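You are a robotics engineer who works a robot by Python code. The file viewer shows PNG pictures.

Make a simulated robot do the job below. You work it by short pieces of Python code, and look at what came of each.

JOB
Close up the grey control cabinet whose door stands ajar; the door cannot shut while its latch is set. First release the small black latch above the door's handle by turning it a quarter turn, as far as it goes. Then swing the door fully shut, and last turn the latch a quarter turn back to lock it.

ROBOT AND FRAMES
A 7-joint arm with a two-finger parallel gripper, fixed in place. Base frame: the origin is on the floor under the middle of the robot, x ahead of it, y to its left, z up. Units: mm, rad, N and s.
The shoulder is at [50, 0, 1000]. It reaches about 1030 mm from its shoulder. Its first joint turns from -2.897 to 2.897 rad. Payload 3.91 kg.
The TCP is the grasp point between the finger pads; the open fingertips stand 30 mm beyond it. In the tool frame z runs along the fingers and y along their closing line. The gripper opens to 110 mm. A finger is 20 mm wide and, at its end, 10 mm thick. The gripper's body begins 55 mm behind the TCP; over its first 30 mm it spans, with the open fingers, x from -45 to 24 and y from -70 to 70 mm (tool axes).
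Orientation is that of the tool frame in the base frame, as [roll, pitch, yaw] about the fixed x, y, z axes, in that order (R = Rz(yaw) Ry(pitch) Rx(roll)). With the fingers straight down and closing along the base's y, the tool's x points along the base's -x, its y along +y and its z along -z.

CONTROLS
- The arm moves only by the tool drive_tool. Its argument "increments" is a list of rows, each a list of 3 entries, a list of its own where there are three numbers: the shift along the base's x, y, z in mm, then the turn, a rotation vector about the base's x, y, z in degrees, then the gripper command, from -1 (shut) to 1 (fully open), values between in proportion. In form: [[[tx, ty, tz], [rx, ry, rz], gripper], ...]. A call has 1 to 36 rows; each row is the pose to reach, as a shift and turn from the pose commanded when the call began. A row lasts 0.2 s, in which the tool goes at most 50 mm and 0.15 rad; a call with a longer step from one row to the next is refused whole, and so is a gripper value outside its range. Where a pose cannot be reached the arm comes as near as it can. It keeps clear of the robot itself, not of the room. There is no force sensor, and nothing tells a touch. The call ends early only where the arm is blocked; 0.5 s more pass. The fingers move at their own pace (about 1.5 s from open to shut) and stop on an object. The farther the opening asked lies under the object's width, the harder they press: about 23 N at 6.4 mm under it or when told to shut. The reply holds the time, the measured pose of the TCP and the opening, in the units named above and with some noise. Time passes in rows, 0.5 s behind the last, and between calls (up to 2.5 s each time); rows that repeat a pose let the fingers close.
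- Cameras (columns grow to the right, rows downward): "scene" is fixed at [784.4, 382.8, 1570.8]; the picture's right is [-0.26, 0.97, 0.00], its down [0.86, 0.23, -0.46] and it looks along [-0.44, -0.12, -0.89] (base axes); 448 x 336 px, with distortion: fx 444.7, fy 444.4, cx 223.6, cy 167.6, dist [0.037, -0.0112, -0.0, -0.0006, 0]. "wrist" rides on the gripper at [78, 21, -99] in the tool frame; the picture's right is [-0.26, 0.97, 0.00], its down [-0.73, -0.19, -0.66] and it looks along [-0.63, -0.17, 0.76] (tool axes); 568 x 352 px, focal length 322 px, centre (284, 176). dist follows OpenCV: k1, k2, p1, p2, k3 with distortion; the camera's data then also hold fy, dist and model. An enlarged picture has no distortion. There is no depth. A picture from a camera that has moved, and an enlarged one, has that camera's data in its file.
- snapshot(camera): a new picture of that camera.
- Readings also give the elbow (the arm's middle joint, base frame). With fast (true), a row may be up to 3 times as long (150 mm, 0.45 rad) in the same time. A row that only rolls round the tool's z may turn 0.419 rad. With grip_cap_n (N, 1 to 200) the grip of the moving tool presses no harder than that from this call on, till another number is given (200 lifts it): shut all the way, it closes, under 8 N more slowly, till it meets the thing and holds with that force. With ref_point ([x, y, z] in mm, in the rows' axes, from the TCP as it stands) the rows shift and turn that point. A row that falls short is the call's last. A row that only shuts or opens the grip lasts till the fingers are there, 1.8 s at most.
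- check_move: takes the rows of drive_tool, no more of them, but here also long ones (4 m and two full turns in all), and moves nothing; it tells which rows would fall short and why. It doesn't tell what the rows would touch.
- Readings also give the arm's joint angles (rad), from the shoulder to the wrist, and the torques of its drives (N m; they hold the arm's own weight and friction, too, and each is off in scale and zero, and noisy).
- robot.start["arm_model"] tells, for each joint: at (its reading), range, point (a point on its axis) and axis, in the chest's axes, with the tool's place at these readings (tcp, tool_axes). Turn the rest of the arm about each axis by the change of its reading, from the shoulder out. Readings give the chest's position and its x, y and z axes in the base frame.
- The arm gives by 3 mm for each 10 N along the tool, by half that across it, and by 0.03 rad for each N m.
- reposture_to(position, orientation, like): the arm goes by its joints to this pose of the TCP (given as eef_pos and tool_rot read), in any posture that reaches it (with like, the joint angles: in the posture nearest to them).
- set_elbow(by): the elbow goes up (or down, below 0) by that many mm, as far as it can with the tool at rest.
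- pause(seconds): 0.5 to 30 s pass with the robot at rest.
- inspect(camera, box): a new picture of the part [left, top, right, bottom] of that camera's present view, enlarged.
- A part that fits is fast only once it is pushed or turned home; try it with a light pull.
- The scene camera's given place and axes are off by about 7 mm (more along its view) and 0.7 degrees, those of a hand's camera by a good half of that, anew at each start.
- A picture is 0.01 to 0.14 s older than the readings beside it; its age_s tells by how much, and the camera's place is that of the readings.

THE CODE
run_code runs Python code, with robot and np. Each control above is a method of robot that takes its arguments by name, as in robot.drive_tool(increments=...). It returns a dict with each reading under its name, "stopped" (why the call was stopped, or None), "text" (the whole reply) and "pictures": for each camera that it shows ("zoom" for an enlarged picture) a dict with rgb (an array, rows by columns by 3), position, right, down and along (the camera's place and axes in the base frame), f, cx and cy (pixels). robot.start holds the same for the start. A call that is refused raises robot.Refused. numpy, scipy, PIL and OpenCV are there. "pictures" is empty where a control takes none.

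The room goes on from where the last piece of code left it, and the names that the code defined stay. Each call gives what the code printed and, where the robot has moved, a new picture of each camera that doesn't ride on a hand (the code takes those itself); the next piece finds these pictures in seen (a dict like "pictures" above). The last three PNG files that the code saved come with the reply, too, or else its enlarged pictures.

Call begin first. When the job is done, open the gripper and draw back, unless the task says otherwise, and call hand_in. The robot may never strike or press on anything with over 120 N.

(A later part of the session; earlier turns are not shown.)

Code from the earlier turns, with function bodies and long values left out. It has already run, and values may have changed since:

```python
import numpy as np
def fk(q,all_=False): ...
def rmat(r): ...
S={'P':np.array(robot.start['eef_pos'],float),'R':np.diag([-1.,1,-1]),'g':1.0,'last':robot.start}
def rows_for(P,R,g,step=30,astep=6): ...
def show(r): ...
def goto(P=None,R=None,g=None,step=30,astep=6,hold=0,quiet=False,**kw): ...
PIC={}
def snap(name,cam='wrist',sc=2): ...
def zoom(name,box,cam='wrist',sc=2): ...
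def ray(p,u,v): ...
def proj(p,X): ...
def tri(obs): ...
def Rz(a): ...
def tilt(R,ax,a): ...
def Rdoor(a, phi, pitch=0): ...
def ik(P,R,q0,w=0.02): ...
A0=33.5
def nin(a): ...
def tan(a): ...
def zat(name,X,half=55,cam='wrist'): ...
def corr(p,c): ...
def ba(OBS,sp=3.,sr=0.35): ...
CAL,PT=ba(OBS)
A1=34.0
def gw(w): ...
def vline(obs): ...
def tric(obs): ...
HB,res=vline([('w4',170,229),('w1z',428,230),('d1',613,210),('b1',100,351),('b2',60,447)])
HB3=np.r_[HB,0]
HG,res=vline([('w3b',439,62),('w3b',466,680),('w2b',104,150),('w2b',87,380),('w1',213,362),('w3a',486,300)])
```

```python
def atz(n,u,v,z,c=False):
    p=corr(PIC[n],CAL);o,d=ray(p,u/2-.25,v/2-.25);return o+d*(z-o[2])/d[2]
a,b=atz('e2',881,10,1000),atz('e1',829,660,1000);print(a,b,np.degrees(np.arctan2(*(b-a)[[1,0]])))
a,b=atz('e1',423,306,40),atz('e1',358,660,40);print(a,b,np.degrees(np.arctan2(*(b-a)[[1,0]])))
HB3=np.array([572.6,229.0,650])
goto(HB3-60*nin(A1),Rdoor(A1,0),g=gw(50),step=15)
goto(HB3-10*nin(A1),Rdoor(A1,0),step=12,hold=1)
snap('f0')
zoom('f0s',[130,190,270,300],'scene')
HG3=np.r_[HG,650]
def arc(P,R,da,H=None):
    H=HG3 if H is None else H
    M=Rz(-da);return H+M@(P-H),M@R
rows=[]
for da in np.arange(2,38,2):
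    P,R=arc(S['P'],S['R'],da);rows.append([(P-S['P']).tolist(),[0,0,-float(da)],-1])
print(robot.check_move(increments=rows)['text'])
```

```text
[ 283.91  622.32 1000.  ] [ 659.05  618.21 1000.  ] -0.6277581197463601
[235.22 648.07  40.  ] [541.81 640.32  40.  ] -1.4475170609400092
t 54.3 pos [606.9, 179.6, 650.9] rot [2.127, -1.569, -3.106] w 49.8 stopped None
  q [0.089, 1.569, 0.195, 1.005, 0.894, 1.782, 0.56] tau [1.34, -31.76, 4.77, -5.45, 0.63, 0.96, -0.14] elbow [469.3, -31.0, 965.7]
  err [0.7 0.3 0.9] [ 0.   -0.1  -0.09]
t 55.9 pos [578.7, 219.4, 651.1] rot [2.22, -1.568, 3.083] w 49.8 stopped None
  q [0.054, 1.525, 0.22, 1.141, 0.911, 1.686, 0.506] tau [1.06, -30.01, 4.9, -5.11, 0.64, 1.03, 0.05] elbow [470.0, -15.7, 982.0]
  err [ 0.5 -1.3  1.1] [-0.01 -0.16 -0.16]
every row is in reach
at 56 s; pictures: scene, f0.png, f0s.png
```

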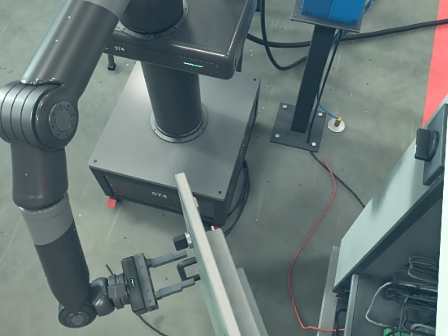

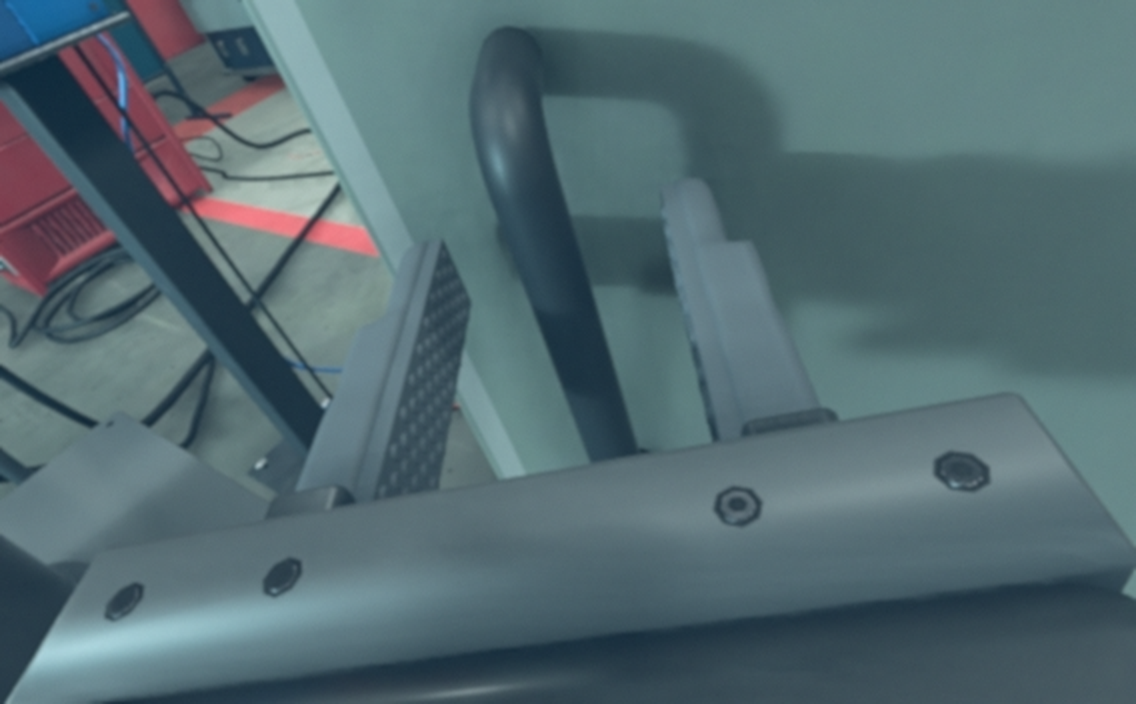

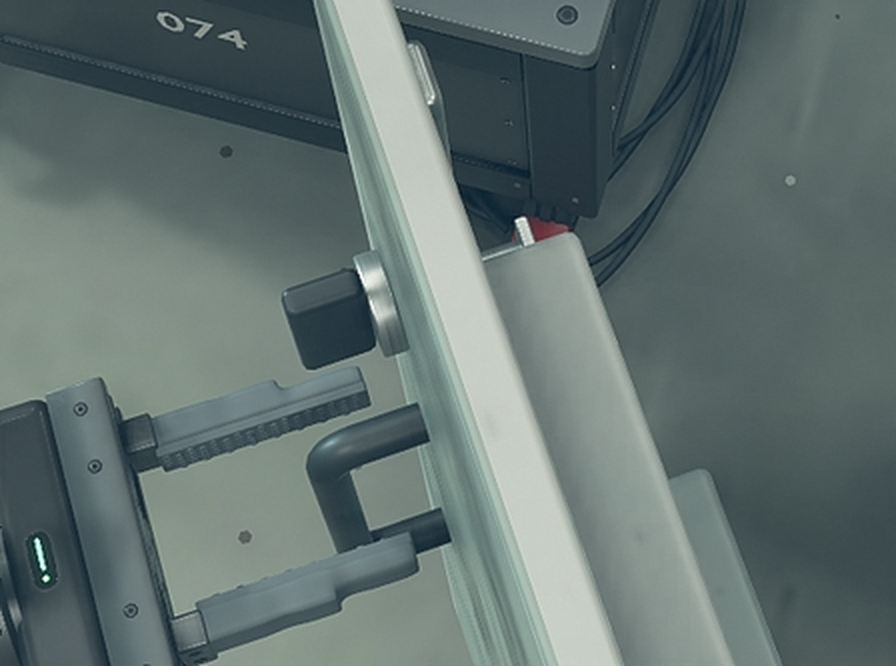

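```python
goto(g=-1,hold=2)
snap('f1')
PH0,RH0=S['P'].copy(),S['R'].copy()
DA=[0.0];LOG=[]
def swing(to,step=1.0,hold=1):
    n=int(max(1,np.ceil(abs(to-DA[0])/step)));rows=[]
    for da in np.linspace(0,to-DA[0],n+1)[1:]:
        P,R=arc(S['P'],S['R'],da);rows.append([(P-S['P']).tolist(),[0,0,-float(da)],S['g']])
    rows+=[rows[-1]]*hold
    r=robot.drive_tool(increments=rows);S['P'],S['R']=P,R;S['last']=r;DA[0]=to;LOG.append(r)
    e=np.array(r['eef_pos'])-P;a=A1-to
    print('da',to,'err n %.1f t %.1f z %.1f'%(e@nin(a),e@tan(a),e[2]),'w',r['grip_width'],'tau',r['joint torques'],'elbow',r['elbow'],r['stopped'])
    return r
for to in (2,5,9,13):
    r=swing(to)
    if r['stopped']:break
snap('f2')
```

```text
t 57.5 pos [579.1, 219.7, 650.9] rot [2.392, -1.567, 2.912] w 13.9 stopped None
  q [0.052, 1.527, 0.22, 1.14, 0.911, 1.686, 0.508] tau [1.12, -29.99, 4.46, -4.71, 0.24, 1.35, 0.01] elbow [470.0, -15.7, 982.0]
  err [ 0.9 -1.   0.9] [-0.05 -0.21 -0.1 ]
da 2 err n 0.5 t -0.0 z 0.0 w 13.9 tau [0.59, -31.86, 6.74, -6.86, 1.51, 1.09, 0.11] elbow [471.5, -11.4, 992.5] None
da 5 err n -1.2 t 0.3 z 0.3 w 13.9 tau [1.21, -33.76, 7.4, -5.89, 1.79, 1.91, 0.0] elbow [470.8, -4.1, 1002.9] None
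da 9 err n 1.1 t -1.0 z 0.4 w 13.9 tau [1.1, -31.38, 7.6, -5.16, 1.3, 1.6, 0.09] elbow [472.2, 2.0, 1011.5] None
da 13 err n 1.0 t -1.7 z 0.9 w 13.9 tau [2.84, -31.97, 8.7, -8.69, 3.15, 0.64, 0.15] elbow [471.0, 12.2, 1015.8] None
at 62 s; pictures: scene, f1.png, f2.png
```

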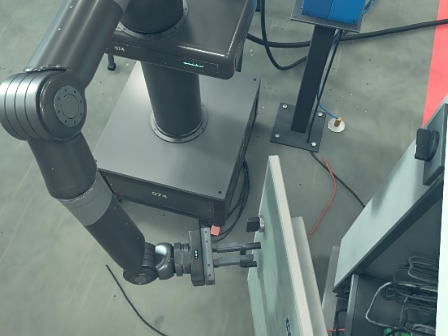

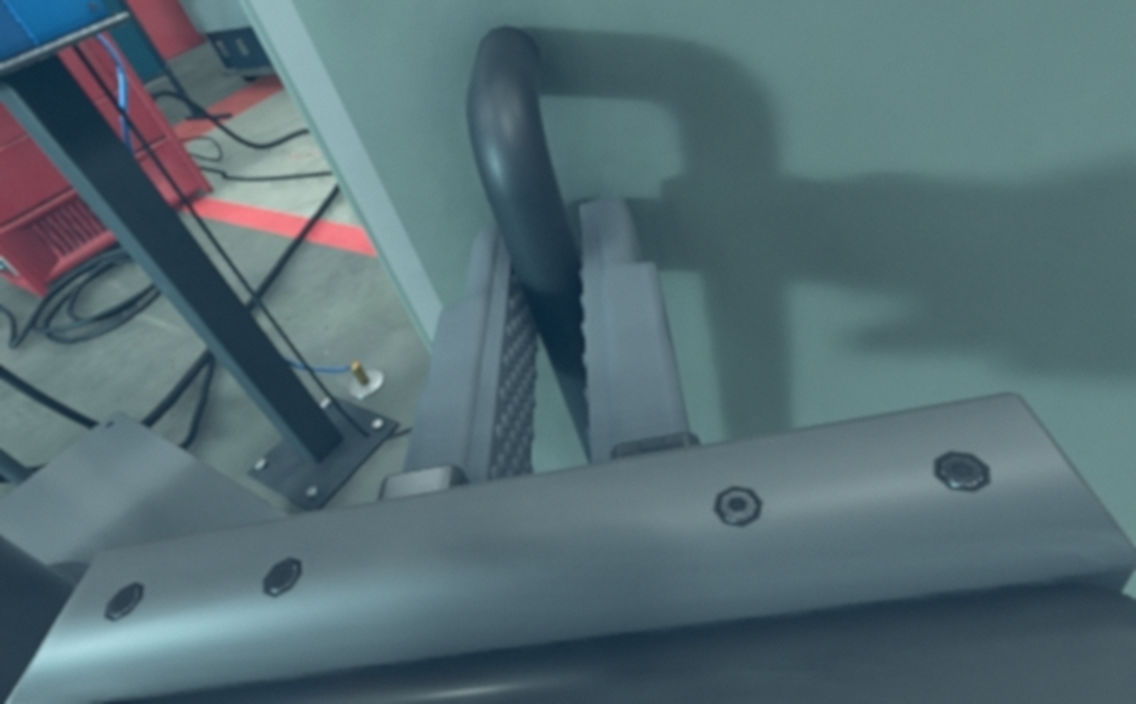

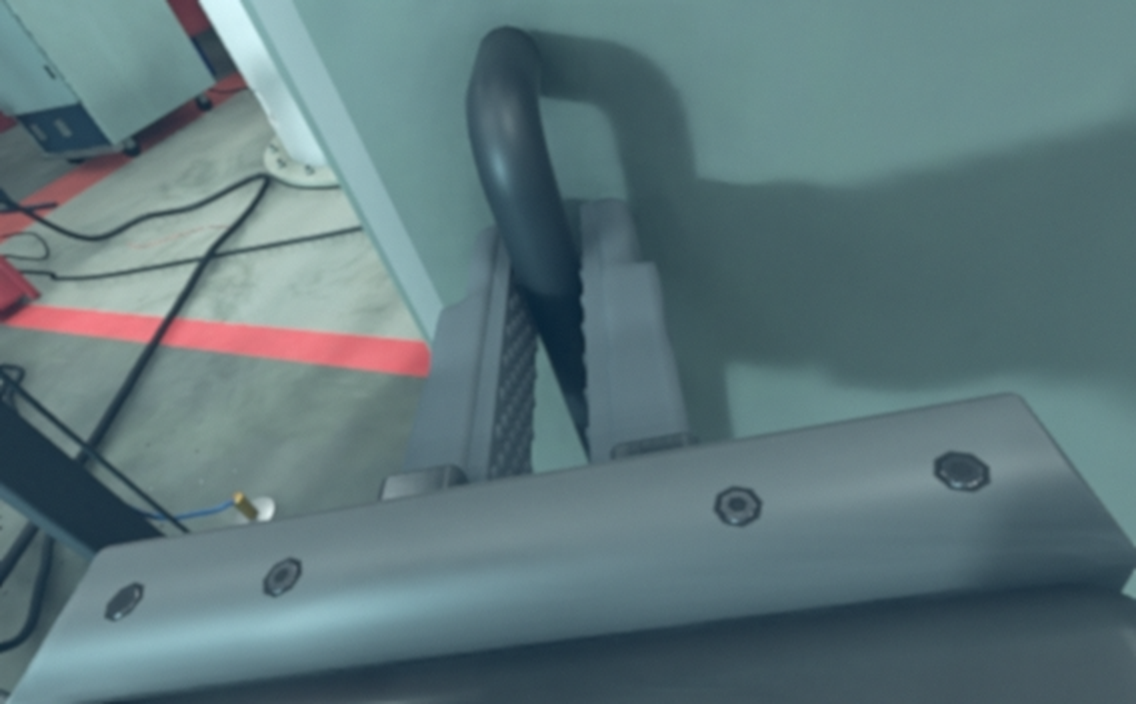

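```python
HG3=HG3+7*nin(A1)
goto(S['P']-1.5*tan(A1-DA[0]),hold=1)
for to in (17,21,25,28,31):
    r=swing(to)
    if r['stopped']:break
    et=(np.array(r['eef_pos'])-S['P'])@tan(A1-to)
    if abs(et)>1.5: goto(S['P']+0.7*et*tan(A1-to),quiet=True);print('corr',et)
snap('f3')
zoom('f3s',[310,110,448,290],'scene')
```

```text
t 62.4 pos [505.6, 334.5, 650.9] rot [3.103, -1.568, 1.979] w 13.9 stopped None
  q [0.007, 1.447, 0.342, 1.513, 1.166, 1.318, 0.298] tau [2.17, -29.7, 8.0, -5.5, 1.8, 0.48, 0.04] elbow [469.4, 9.1, 1014.5]
  err [-0.5  0.9  0.9] [-0.15 -0.06  0.18]
da 17 err n 0.7 t 0.0 z -0.8 w 13.9 tau [-0.15, -27.84, 8.0, -0.73, -0.52, 2.11, 0.03] elbow [468.9, 18.9, 1011.7] None
da 21 err n 0.3 t -0.1 z -0.1 w 13.9 tau [1.36, -26.15, 7.51, -2.08, -0.01, 1.05, 0.01] elbow [472.4, 32.6, 1011.1] None
da 25 err n 0.4 t 0.4 z 0.9 w 13.9 tau [2.44, -30.3, 11.35, -4.1, 1.08, 2.0, 0.13] elbow [468.3, 43.2, 998.9] None
da 28 err n 1.3 t -0.4 z 0.2 w 13.9 tau [2.72, -27.15, 8.69, -2.02, 0.26, 1.12, 0.03] elbow [464.9, 55.9, 986.1] None
da 31 err n 0.0 t -0.9 z 0.8 w 13.9 tau [0.89, -28.09, 11.71, -1.5, -0.03, 1.75, 0.0] elbow [467.9, 70.5, 977.7] None
at 68 s; pictures: scene, f3.png, f3s.png
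```

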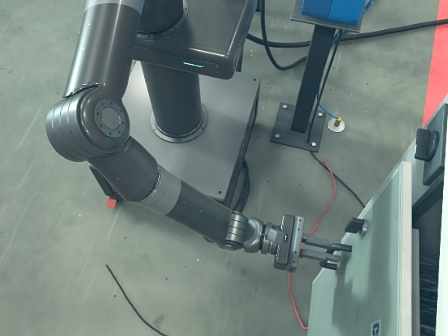

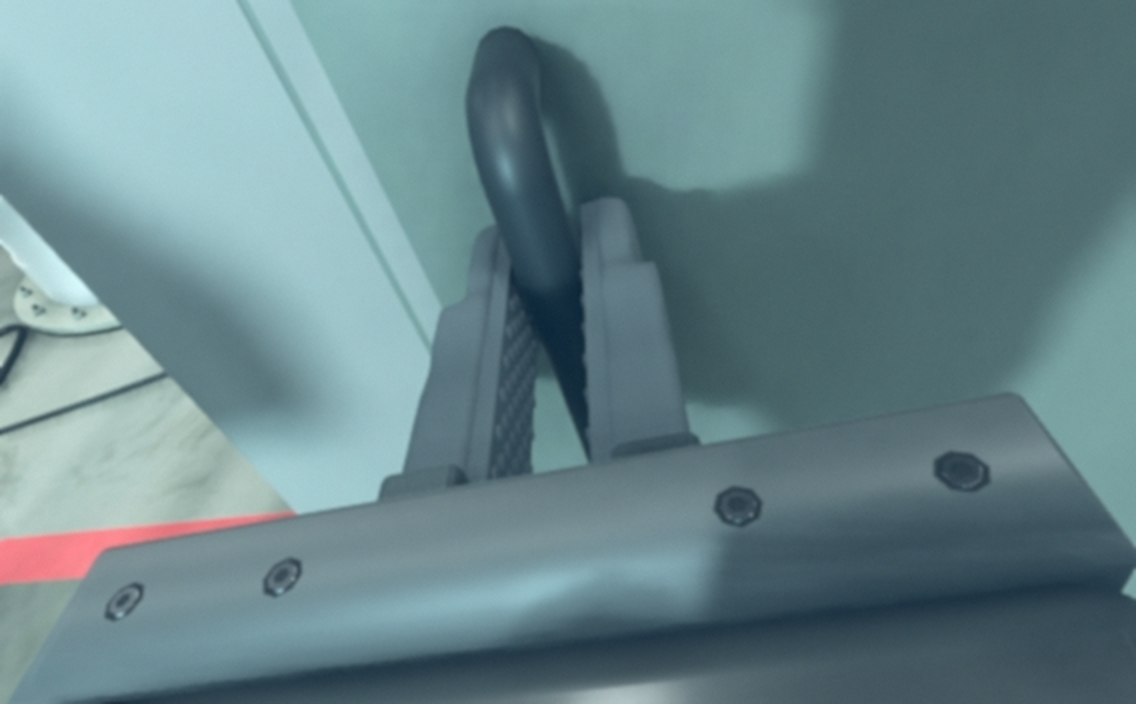

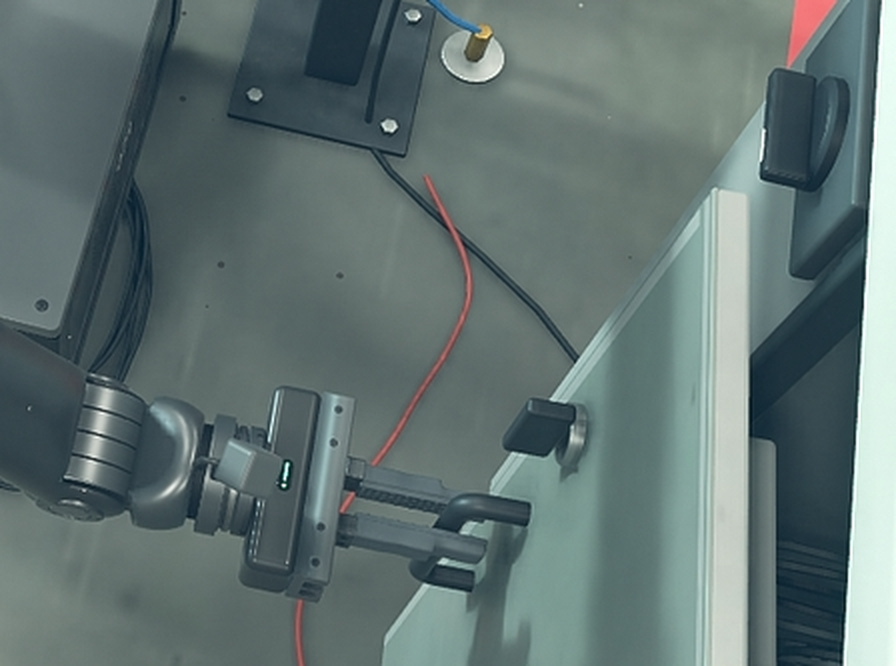

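```python
for to in (32,33,33.5,34,34.4,34.8,35.1,35.4,35.7,36.0):
    r=swing(to,step=0.5)
    en=(np.array(r['eef_pos'])-S['P'])@nin(A1-to)
    if r['stopped'] or abs(r['joint torques'][0]-1.3)>5 or en<-3: print('contact');break
snap('f4')
zoom('f4s',[340,130,448,290],'scene')
```

```text
da 32 err n 1.8 t -1.0 z -0.2 w 13.9 tau [1.3, -29.88, 13.23, -1.57, -0.08, 2.43, 0.07] elbow [467.3, 77.0, 977.1] None
da 33 err n 0.5 t -0.8 z 0.0 w 13.9 tau [2.39, -28.48, 12.29, -1.89, -0.18, 2.1, 0.0] elbow [462.4, 85.0, 972.4] None
da 33.5 err n 1.0 t -0.7 z 0.9 w 13.9 tau [4.05, -30.09, 11.89, -3.6, 0.34, 2.17, 0.06] elbow [459.5, 87.5, 970.2] None
da 34 err n 3.0 t -1.6 z 1.4 w 13.9 tau [4.29, -28.86, 9.94, -3.51, 0.37, 1.7, 0.1] elbow [459.1, 91.2, 968.2] None
da 34.4 err n 3.5 t -0.7 z 0.1 w 13.9 tau [3.55, -26.95, 10.17, -1.41, 0.01, 1.75, 0.02] elbow [458.1, 92.5, 966.5] None
da 34.8 err n 2.4 t -1.3 z 0.0 w 13.9 tau [5.35, -28.54, 9.91, -2.61, 0.34, 1.82, 0.02] elbow [458.9, 98.4, 965.6] None
da 35.1 err n 2.0 t -0.5 z 1.1 w 13.9 tau [3.77, -27.9, 10.37, -2.38, 0.45, 1.81, -0.15] elbow [459.5, 100.1, 965.7] None
da 35.4 err n -0.1 t -1.1 z 1.5 w 13.9 tau [3.35, -29.86, 12.62, -3.5, 0.48, 2.22, 0.13] elbow [457.0, 99.0, 964.1] None
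da 35.7 err n -3.2 t -0.9 z 1.5 w 13.9 tau [0.59, -29.55, 14.82, -3.89, 0.52, 1.93, -0.05] elbow [459.3, 99.6, 961.9] None
contact
at 73 s; pictures: scene, f4.png, f4s.png
```

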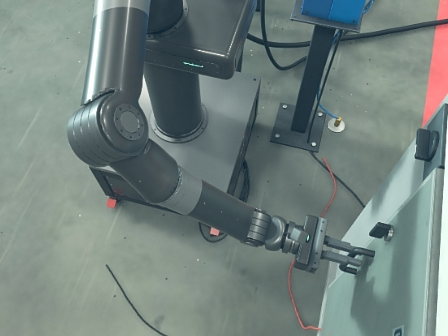

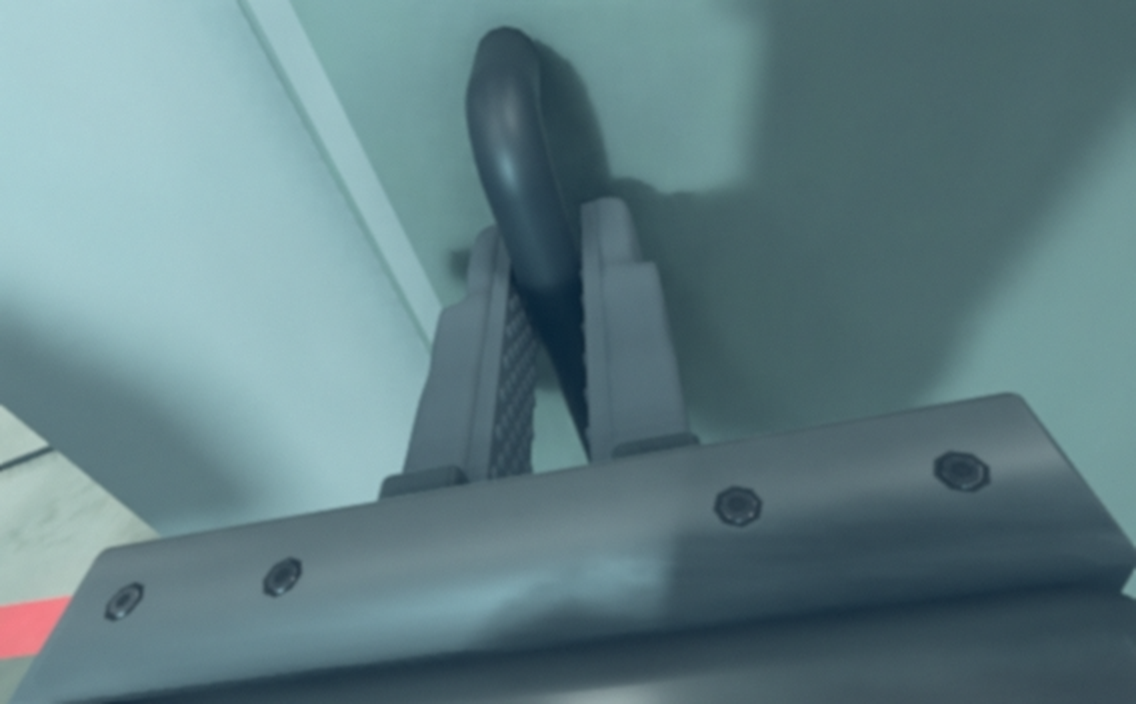

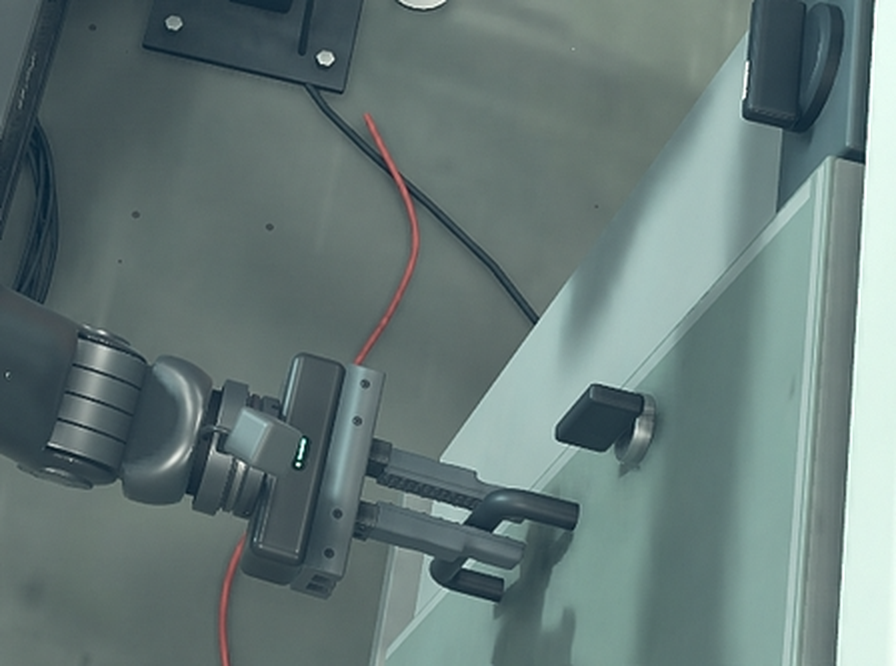

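```python
print([ (l['eef_pos']) for l in LOG[-4:]])
r=swing(36.0,step=0.5,hold=2);print(r['eef_pos'])
r=swing(36.25,step=0.5,hold=2);print(r['eef_pos'])
zoom('f5s',[400,130,448,200],'scene')
r=swing(35.6,step=0.5,hold=2);print(r['eef_pos'])
zoom('f6s',[400,130,448,200],'scene')
```

```text
[[446.3, 551.6, 650.0], [446.9, 554.3, 651.1], [446.1, 555.3, 651.5], [446.0, 555.3, 651.5]]
da 36.0 err n -6.2 t -0.6 z 1.5 w 13.9 tau [-2.5, -30.47, 16.44, -5.14, 0.73, 1.54, 0.02] elbow [459.3, 99.6, 961.9] None
[446.0, 555.3, 651.5]
da 36.25 err n -7.0 t 0.2 z 0.2 w 13.9 tau [-4.33, -28.69, 17.49, -4.49, 0.42, 1.43, 0.03] elbow [458.8, 98.0, 963.9] None
[446.6, 557.1, 650.2]
da 35.6 err n -0.2 t -0.3 z 0.2 w 13.9 tau [2.34, -29.73, 12.87, -3.04, 0.24, 2.2, 0.04] elbow [458.8, 100.6, 964.0] None
[446.7, 557.2, 650.2]
at 75 s; pictures: scene, f5s.png, f6s.png
```

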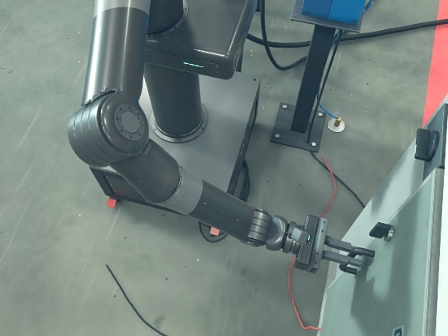

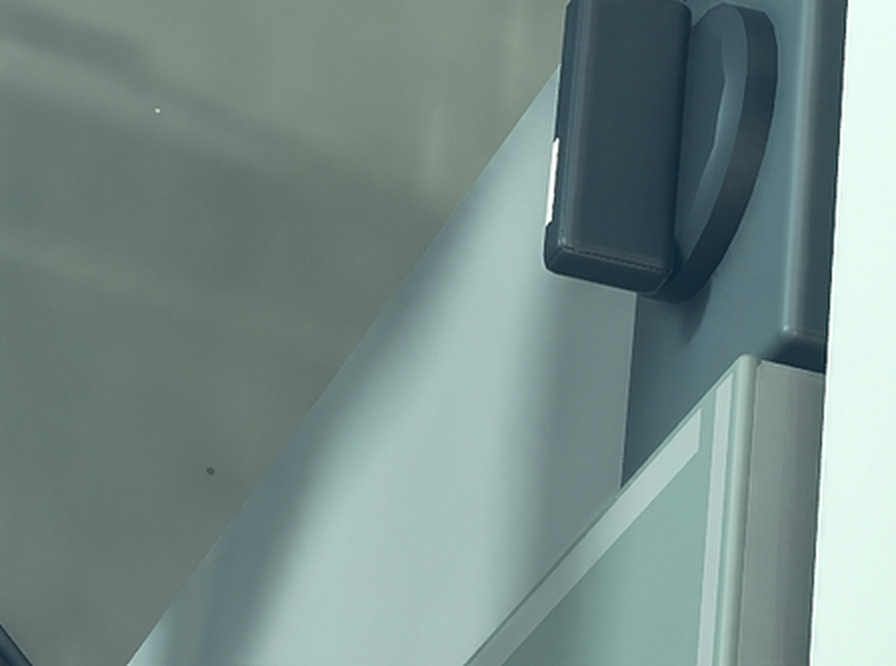

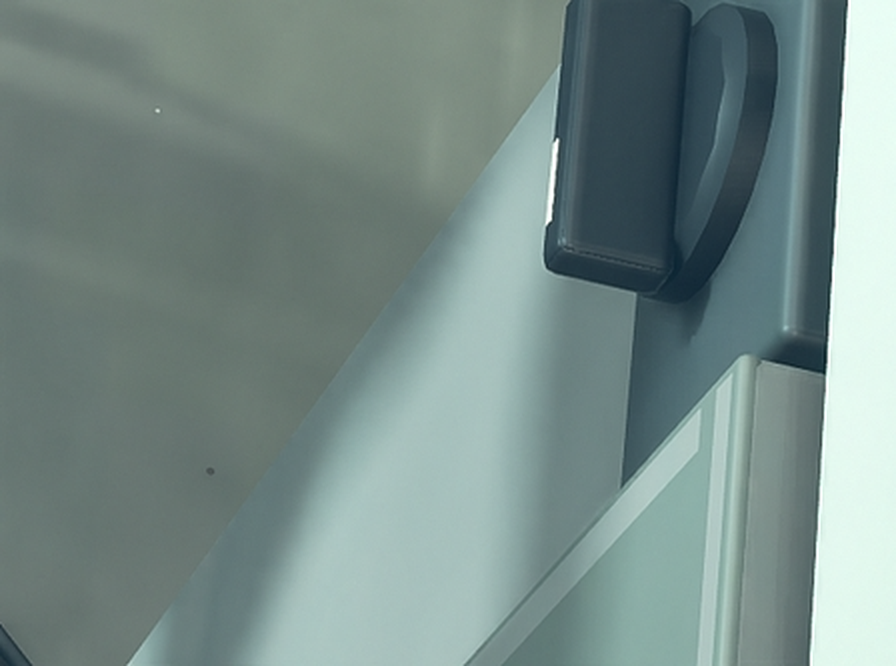

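```python
goto(g=gw(40),hold=2)
A2=-1.2
goto(S['P']-60*nin(A2),Rdoor(A2,0),step=15)
LT=np.array([437.0,560.0,790.0])
goto(LT-50*nin(A2),Rdoor(A2,0),g=gw(36),step=20,hold=2)
snap('g0')
zat('g0z',LT+13*nin(A2),70)
zoom('g0s',[400,130,448,200],'scene')
```

```text
t 77.6 pos [445.6, 557.1, 649.9] rot [-2.596, -1.569, 0.996] w 39.9 stopped None
  q [-0.18, 1.587, 0.681, 1.587, 1.847, 0.915, -0.199] tau [1.92, -27.17, 10.73, -0.74, -0.09, 1.25, -0.05] elbow [457.5, 100.0, 957.7]
  err [-1.4 -0.3 -0.1] [-0.09  0.06 -0.07]
t 78.8 pos [445.5, 497.4, 650.6] rot [-2.79, -1.569, 1.199] w 39.9 stopped None
  q [-0.08, 1.55, 0.632, 1.703, 1.787, 0.962, -0.211] tau [0.58, -25.24, 10.53, -0.38, -0.26, 1.26, -0.02] elbow [468.5, 53.9, 975.5]
  err [-0.3 -0.   0.6] [-0.1   0.04  0.04]
t 81.1 pos [436.6, 509.3, 790.9] rot [-2.483, -1.568, 0.89] w 36.3 stopped None
  q [-0.024, 1.285, 0.764, 1.934, 1.957, 0.874, -0.234] tau [1.02, -24.87, 11.38, -1.36, -0.16, 1.19, 0.02] elbow [459.9, 35.8, 1090.8]
  err [ 0.6 -0.7  0.9] [-0.12  0.1  -0.07]
at 81 s; pictures: scene, g0.png, g0z.png, g0s.png
```

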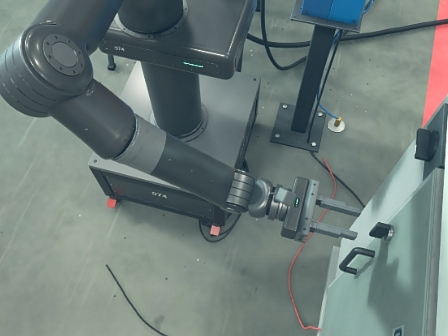

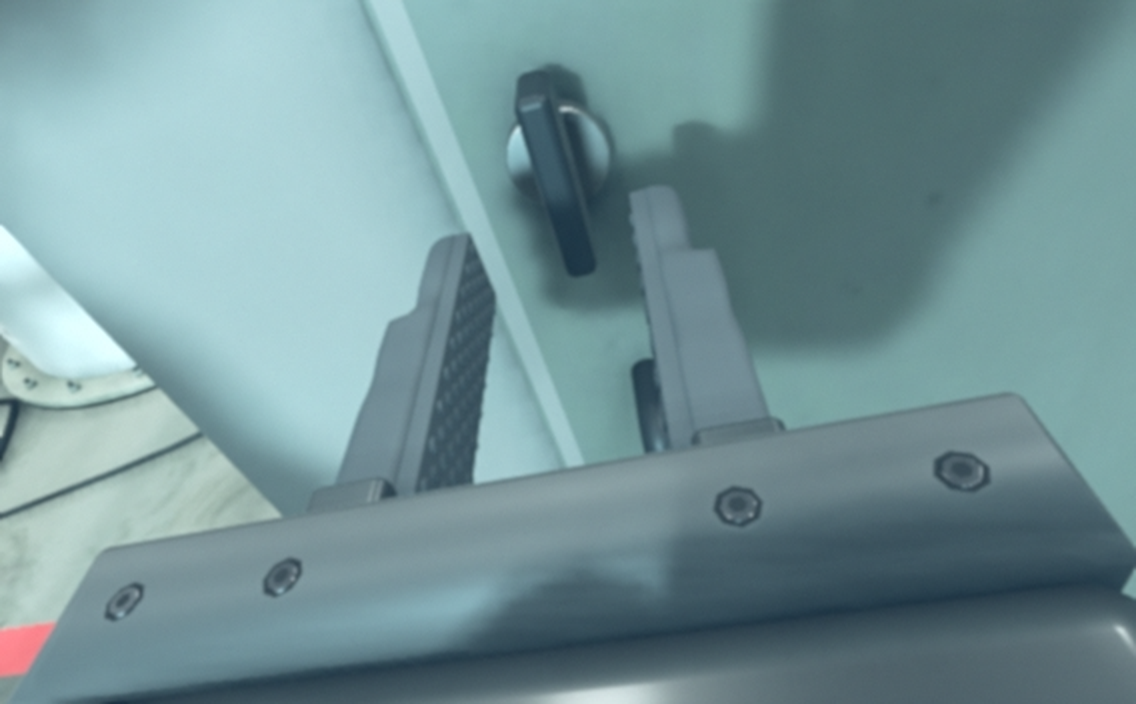

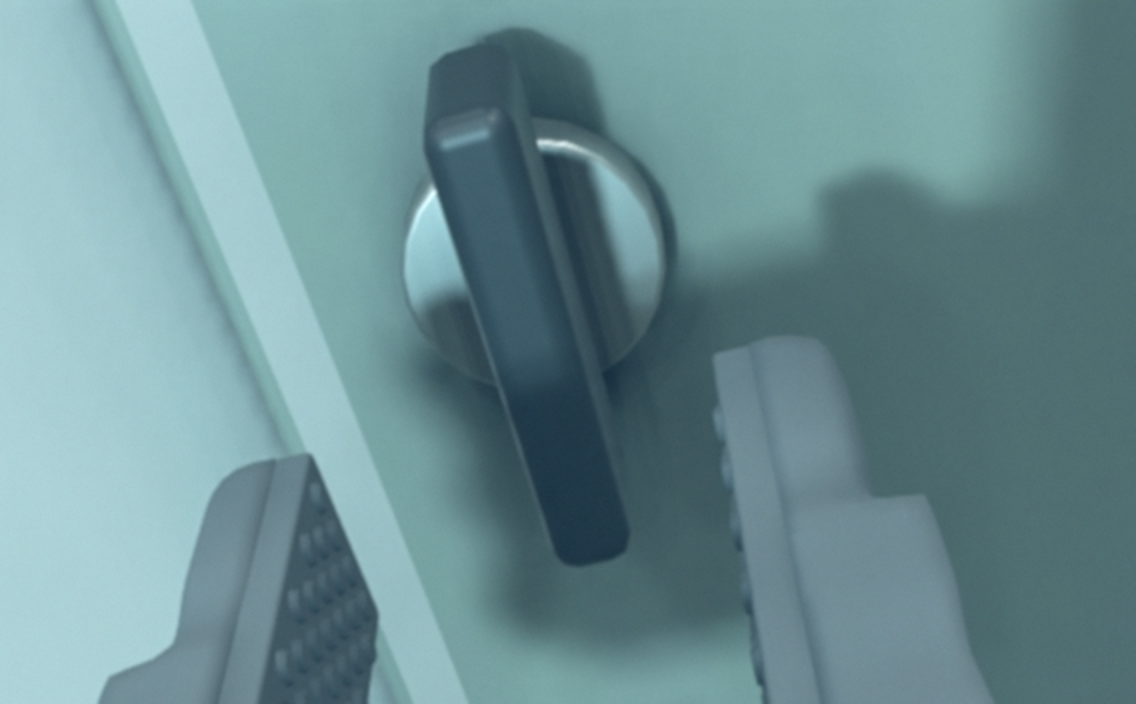

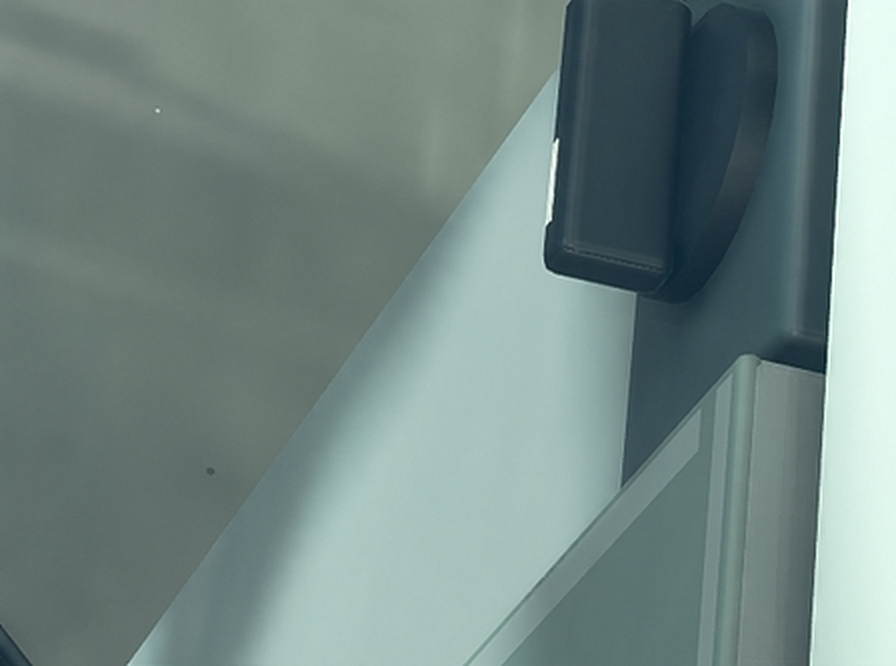

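```python
goto(LT,Rdoor(A2,0),step=10,hold=2)
snap('g1')
rows=[[[0,0,0],(nin(A2)*d).tolist(),-1] for d in range(6,97,6)]
print(robot.check_move(increments=rows)['text'])
zoom('g1s',[330,190,430,270],'scene')
```

```text
t 82.6 pos [435.2, 561.2, 791.8] rot [-2.41, -1.567, 0.821] w 36.3 stopped None
  q [-0.113, 1.316, 0.789, 1.836, 2.007, 0.838, -0.232] tau [1.35, -26.45, 11.53, -1.95, -0.1, 1.15, -0.06] elbow [458.1, 74.9, 1080.0]
  err [-1.8  1.2  1.8] [-0.16  0.15  0.16]
every row is in reach
at 83 s; pictures: scene, g1.png, g1s.png
```

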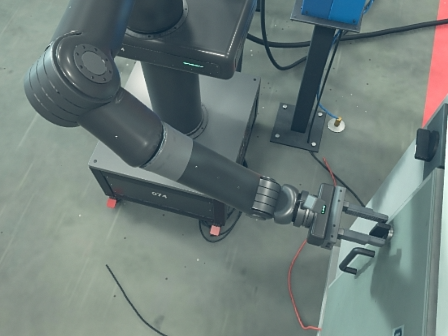

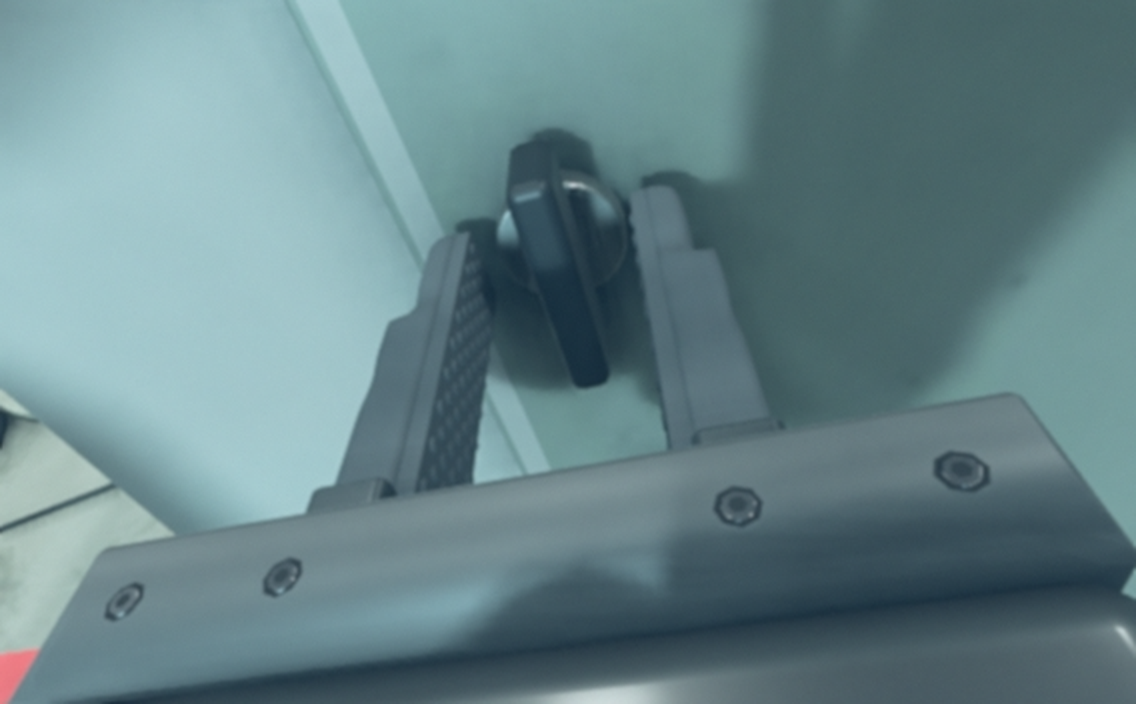

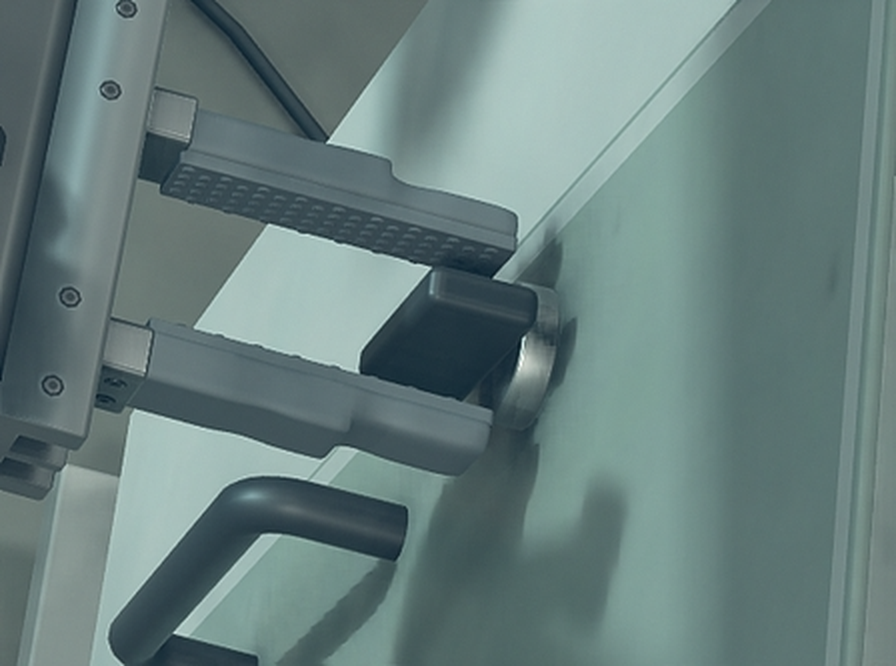

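```python
goto(LT+[0,0,-1.2],g=-1,hold=3)
goto(S['P']+1.0*nin(A2),hold=1)
for d in (5,15,30,45,60,72,80):
    r=goto(None,Rdoor(A2,d),hold=1,astep=4);print(d)
    if abs(r['joint torques'][6])>0.45 or r['grip_width']>10.8 or r['stopped']: print('resist');break
snap('g2')
zoom('g2s',[330,190,430,270],'scene')
```

```text
t 83.5 pos [436.6, 559.6, 790.7] rot [-2.359, -1.568, 0.771] w 10.1 stopped None
  q [-0.113, 1.319, 0.787, 1.833, 2.0, 0.838, -0.227] tau [0.24, -25.83, 11.48, -1.69, -0.18, 1.17, -0.03] elbow [456.4, 75.6, 1079.2]
  err [-0.4 -0.4  1.9] [-0.11  0.12  0.21]
t 84.0 pos [436.9, 559.6, 790.6] rot [-2.316, -1.567, 0.74] w 10.1 stopped None
  q [-0.113, 1.319, 0.785, 1.826, 1.979, 0.834, -0.209] tau [0.06, -25.18, 11.4, -2.64, 0.1, 1.12, -0.06] elbow [459.4, 75.5, 1076.5]
  err [-0.1 -1.4  1.8] [-0.15  0.16  0.9 ]
t 84.7 pos [436.8, 559.6, 790.7] rot [-1.599, -1.489, 0.019] w 10.1 stopped None
  q [-0.105, 1.328, 0.799, 1.827, 1.979, 0.822, -0.14] tau [-0.93, -24.7, 12.37, -2.05, 0.2, 0.95, 0.02] elbow [458.3, 72.6, 1074.7]
  err [-0.2 -1.4  1.9] [-0.14 -0.31  0.68]
5
t 85.7 pos [436.6, 559.6, 790.6] rot [-1.568, -1.315, -0.009] w 10.1 stopped None
  q [-0.082, 1.353, 0.829, 1.826, 1.963, 0.794, 0.019] tau [-1.14, -24.02, 12.76, -2.38, 0.2, 0.88, 0.05] elbow [461.9, 64.1, 1066.3]
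  err [-0.4 -1.4  1.8] [ 0.04 -0.34  0.84]
15
t 86.8 pos [436.5, 559.7, 790.6] rot [-1.563, -1.052, -0.012] w 10.0 stopped None
  q [-0.051, 1.389, 0.873, 1.826, 1.943, 0.752, 0.257] tau [1.0, -24.86, 13.62, -2.66, 0.62, 1.21, -0.02] elbow [466.4, 52.6, 1049.9]
  err [-0.5 -1.3  1.8] [ 0.22 -0.28  0.9 ]
30
t 87.9 pos [436.3, 559.7, 790.8] rot [-1.567, -0.792, -0.011] w 10.0 stopped None
  q [-0.021, 1.424, 0.916, 1.827, 1.932, 0.707, 0.485] tau [1.32, -25.01, 13.03, -2.93, 0.64, 1.24, -0.05] elbow [468.6, 41.4, 1039.0]
  err [-0.7 -1.3  2. ] [ 0.15 -0.38  0.72]
45
t 89.0 pos [436.1, 559.7, 790.9] rot [-1.567, -0.529, -0.011] w 10.0 stopped None
  q [0.007, 1.464, 0.96, 1.827, 1.92, 0.66, 0.717] tau [1.05, -23.21, 12.45, -1.35, 0.27, 0.41, -0.08] elbow [469.7, 30.1, 1021.2]
  err [-0.9 -1.3  2.1] [ 0.18 -0.31  0.68]
60
t 90.1 pos [434.8, 559.9, 789.1] rot [-1.567, -0.321, -0.012] w 10.0 stopped None
  q [0.03, 1.497, 0.995, 1.829, 1.915, 0.623, 0.897] tau [1.24, -23.13, 12.6, -2.48, 0.39, 0.85, 0.1] elbow [469.7, 20.1, 1011.3]
  err [-2.2 -1.1  0.3] [ 0.2  -0.4   0.58]
72
t 90.9 pos [434.7, 559.9, 789.2] rot [-1.569, -0.18, -0.015] w 10.0 stopped None
  q [0.044, 1.518, 1.018, 1.831, 1.918, 0.597, 1.012] tau [1.4, -22.42, 11.53, -2.75, 0.47, 0.19, 0.13] elbow [471.4, 15.7, 1002.6]
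  err [-2.3 -1.1  0.4] [ 0.1  -0.32  0.36]
80
at 91 s; pictures: scene, g2.png, g2s.png
```

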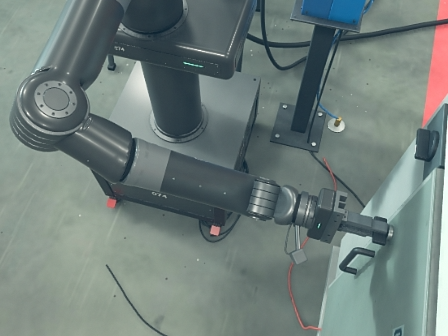

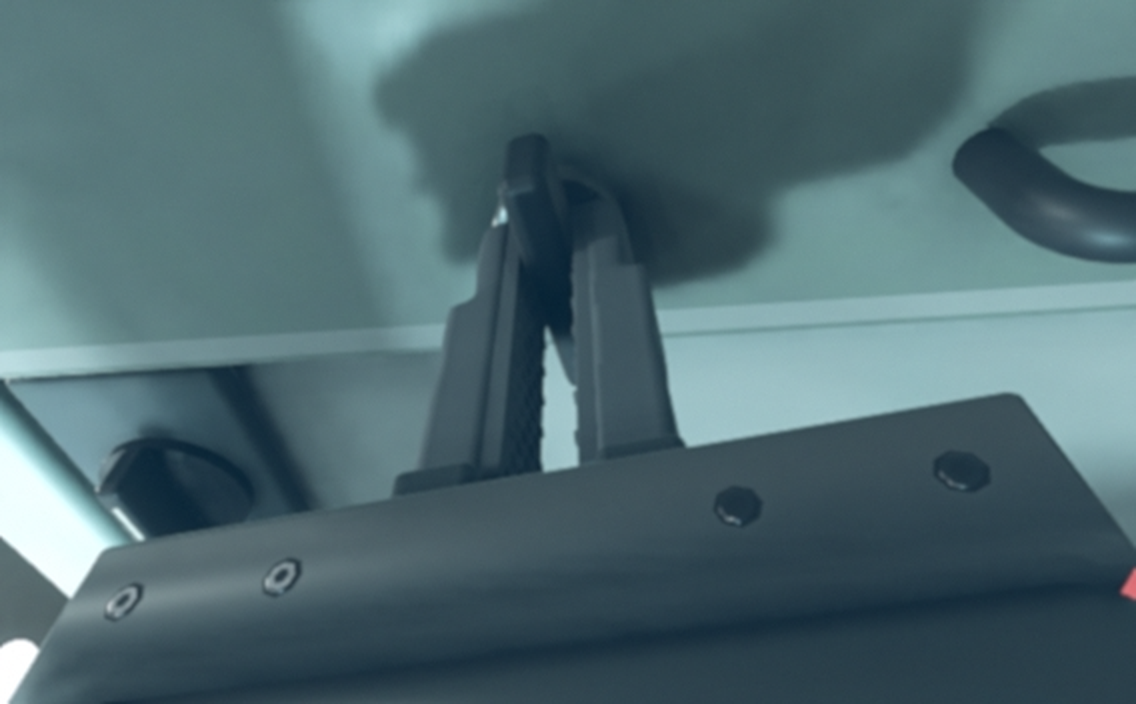

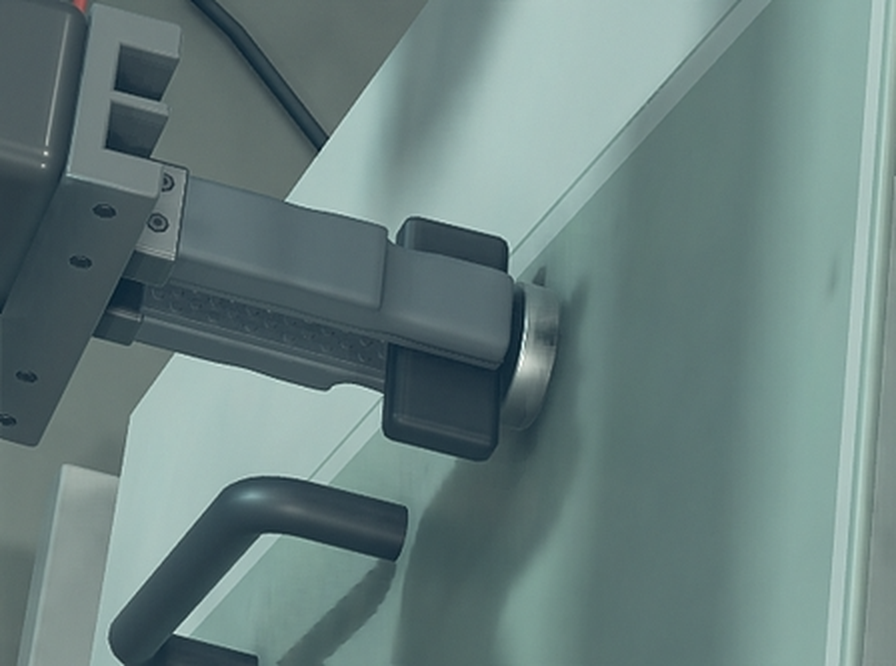

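```python
for d in (85,88,90,91.2,92.4,93.6):
    r=goto(None,Rdoor(A2,d),hold=1,astep=3);print(d)
    if abs(r['joint torques'][6])>0.3 or r['grip_width']>10.6 or r['stopped']: print('resist');break
snap('g3')
```

```text
t 91.7 pos [434.7, 559.9, 789.3] rot [-1.57, -0.09, -0.016] w 10.0 stopped None
  q [0.052, 1.534, 1.033, 1.833, 1.918, 0.578, 1.087] tau [1.05, -23.64, 13.23, -2.59, 0.48, 0.75, -0.1] elbow [470.8, 11.9, 996.4]
  err [-2.3 -1.1  0.5] [ 0.04 -0.16  0.29]
85
t 92.2 pos [434.7, 559.9, 789.3] rot [-1.57, -0.039, -0.017] w 10.0 stopped None
  q [0.058, 1.543, 1.042, 1.833, 1.916, 0.567, 1.133] tau [1.91, -23.35, 11.99, -2.7, 0.51, 0.6, -0.07] elbow [472.2, 9.2, 992.2]
  err [-2.3 -1.1  0.5] [ 0.04 -0.24  0.23]
88
t 92.6 pos [434.7, 560.0, 789.4] rot [-1.573, -0.003, -0.016] w 10.0 stopped None
  q [0.061, 1.55, 1.049, 1.833, 1.916, 0.56, 1.159] tau [1.39, -23.48, 12.13, -1.88, 0.31, 0.75, 0.03] elbow [472.7, 8.0, 989.1]
  err [-2.3 -1.   0.6] [-0.13 -0.17  0.28]
90
t 93.2 pos [434.8, 560.0, 789.4] rot [-1.569, 0.005, -0.015] w 10.1 stopped None
  q [0.063, 1.552, 1.051, 1.833, 1.915, 0.557, 1.169] tau [1.52, -23.85, 13.75, -1.32, 0.32, 1.12, 0.48] elbow [472.9, 10.5, 987.1]
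  err [-2.2 -1.   0.6] [ 0.09 -0.92  0.34]
91.2
resist
at 93 s; pictures: scene, g3.png
```

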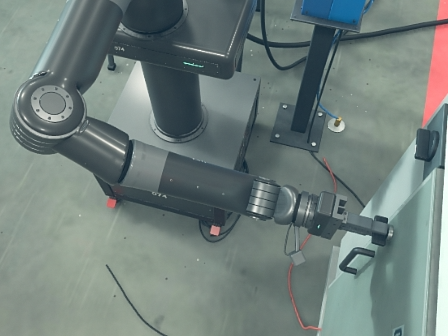

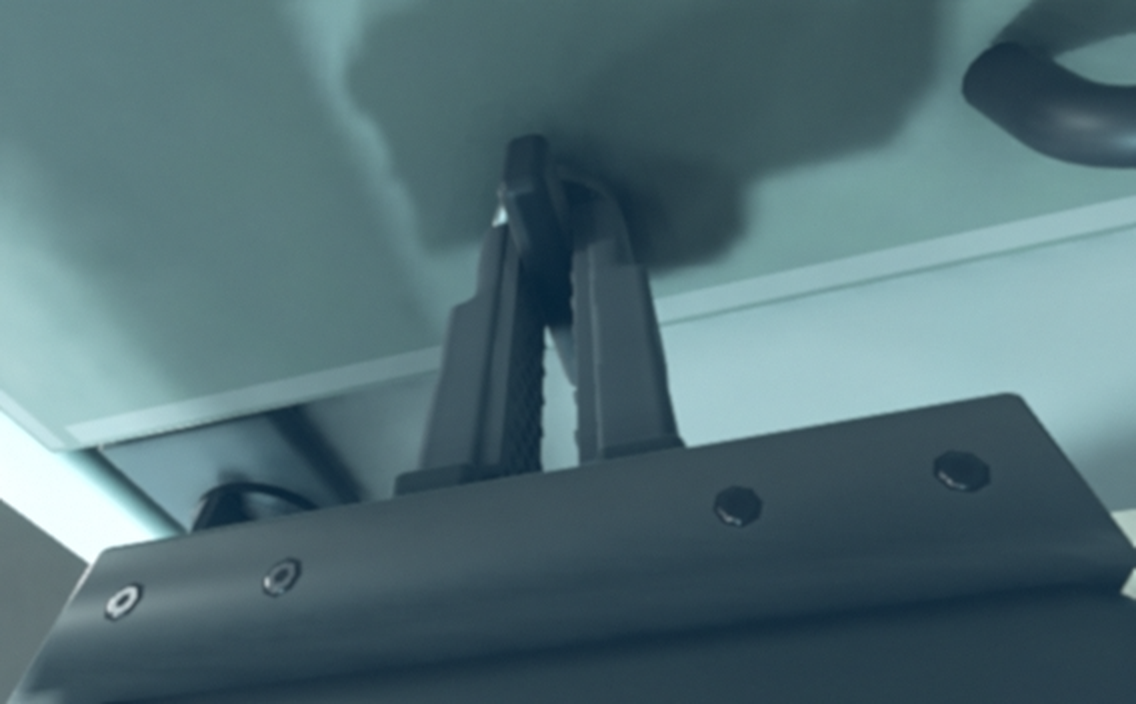

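```python
goto(None,Rdoor(A2,90.2),hold=1)
goto(g=gw(45),hold=2)
goto(S['P']-90*nin(A2),step=15)
goto(S['P']-70*nin(A2)+[0,0,40],Rdoor(A2,0),g=1.0,step=15,astep=7,hold=2)
robot.pause(seconds=3)
snap('h0')
zoom('h0s',[330,120,448,290],'scene')
zoom('h1s',[400,130,448,200],'scene')
```

```text
t 93.6 pos [434.7, 560.0, 789.4] rot [-1.57, 0.002, -0.016] w 10.0 stopped None
  q [0.063, 1.55, 1.049, 1.833, 1.922, 0.56, 1.161] tau [0.42, -23.15, 11.72, -0.56, 0.51, 0.71, -0.08] elbow [472.4, 12.7, 987.7]
  err [-2.3 -1.   0.6] [ 0.04 -0.09  0.28]
t 95.0 pos [436.4, 561.0, 789.0] rot [-1.57, 0.002, -0.018] w 44.8 stopped None
  q [0.059, 1.553, 1.049, 1.827, 1.918, 0.56, 1.162] tau [0.59, -23.74, 14.08, 0.81, -0.2, 1.16, -0.05] elbow [472.3, 10.2, 989.8]
  err [-0.6  0.   0.2] [ 0.04 -0.09  0.17]
t 96.6 pos [434.5, 470.8, 787.4] rot [-1.57, 0.002, -0.018] w 44.8 stopped None
  q [0.255, 1.518, 0.998, 1.998, 1.798, 0.585, 1.203] tau [0.33, -21.92, 13.0, 1.51, -0.32, 1.15, 0.0] elbow [463.7, -73.0, 999.0]
  err [-0.6 -0.2 -1.4] [ 0.04 -0.09  0.17]
t 99.7 pos [432.6, 403.5, 827.8] rot [2.101, -1.566, 2.586] w 109.8 stopped None
  q [0.284, 1.232, 0.843, 2.154, 1.799, 0.808, -0.232] tau [0.76, -21.74, 10.82, -0.85, -0.33, 1.13, 0.02] elbow [448.9, -85.0, 1114.4]
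  err [-1.1  2.5 -1. ] [-0.14 -0.23 -0.25]
at 103 s; pictures: scene, h0.png, h0s.png, h1s.png
```

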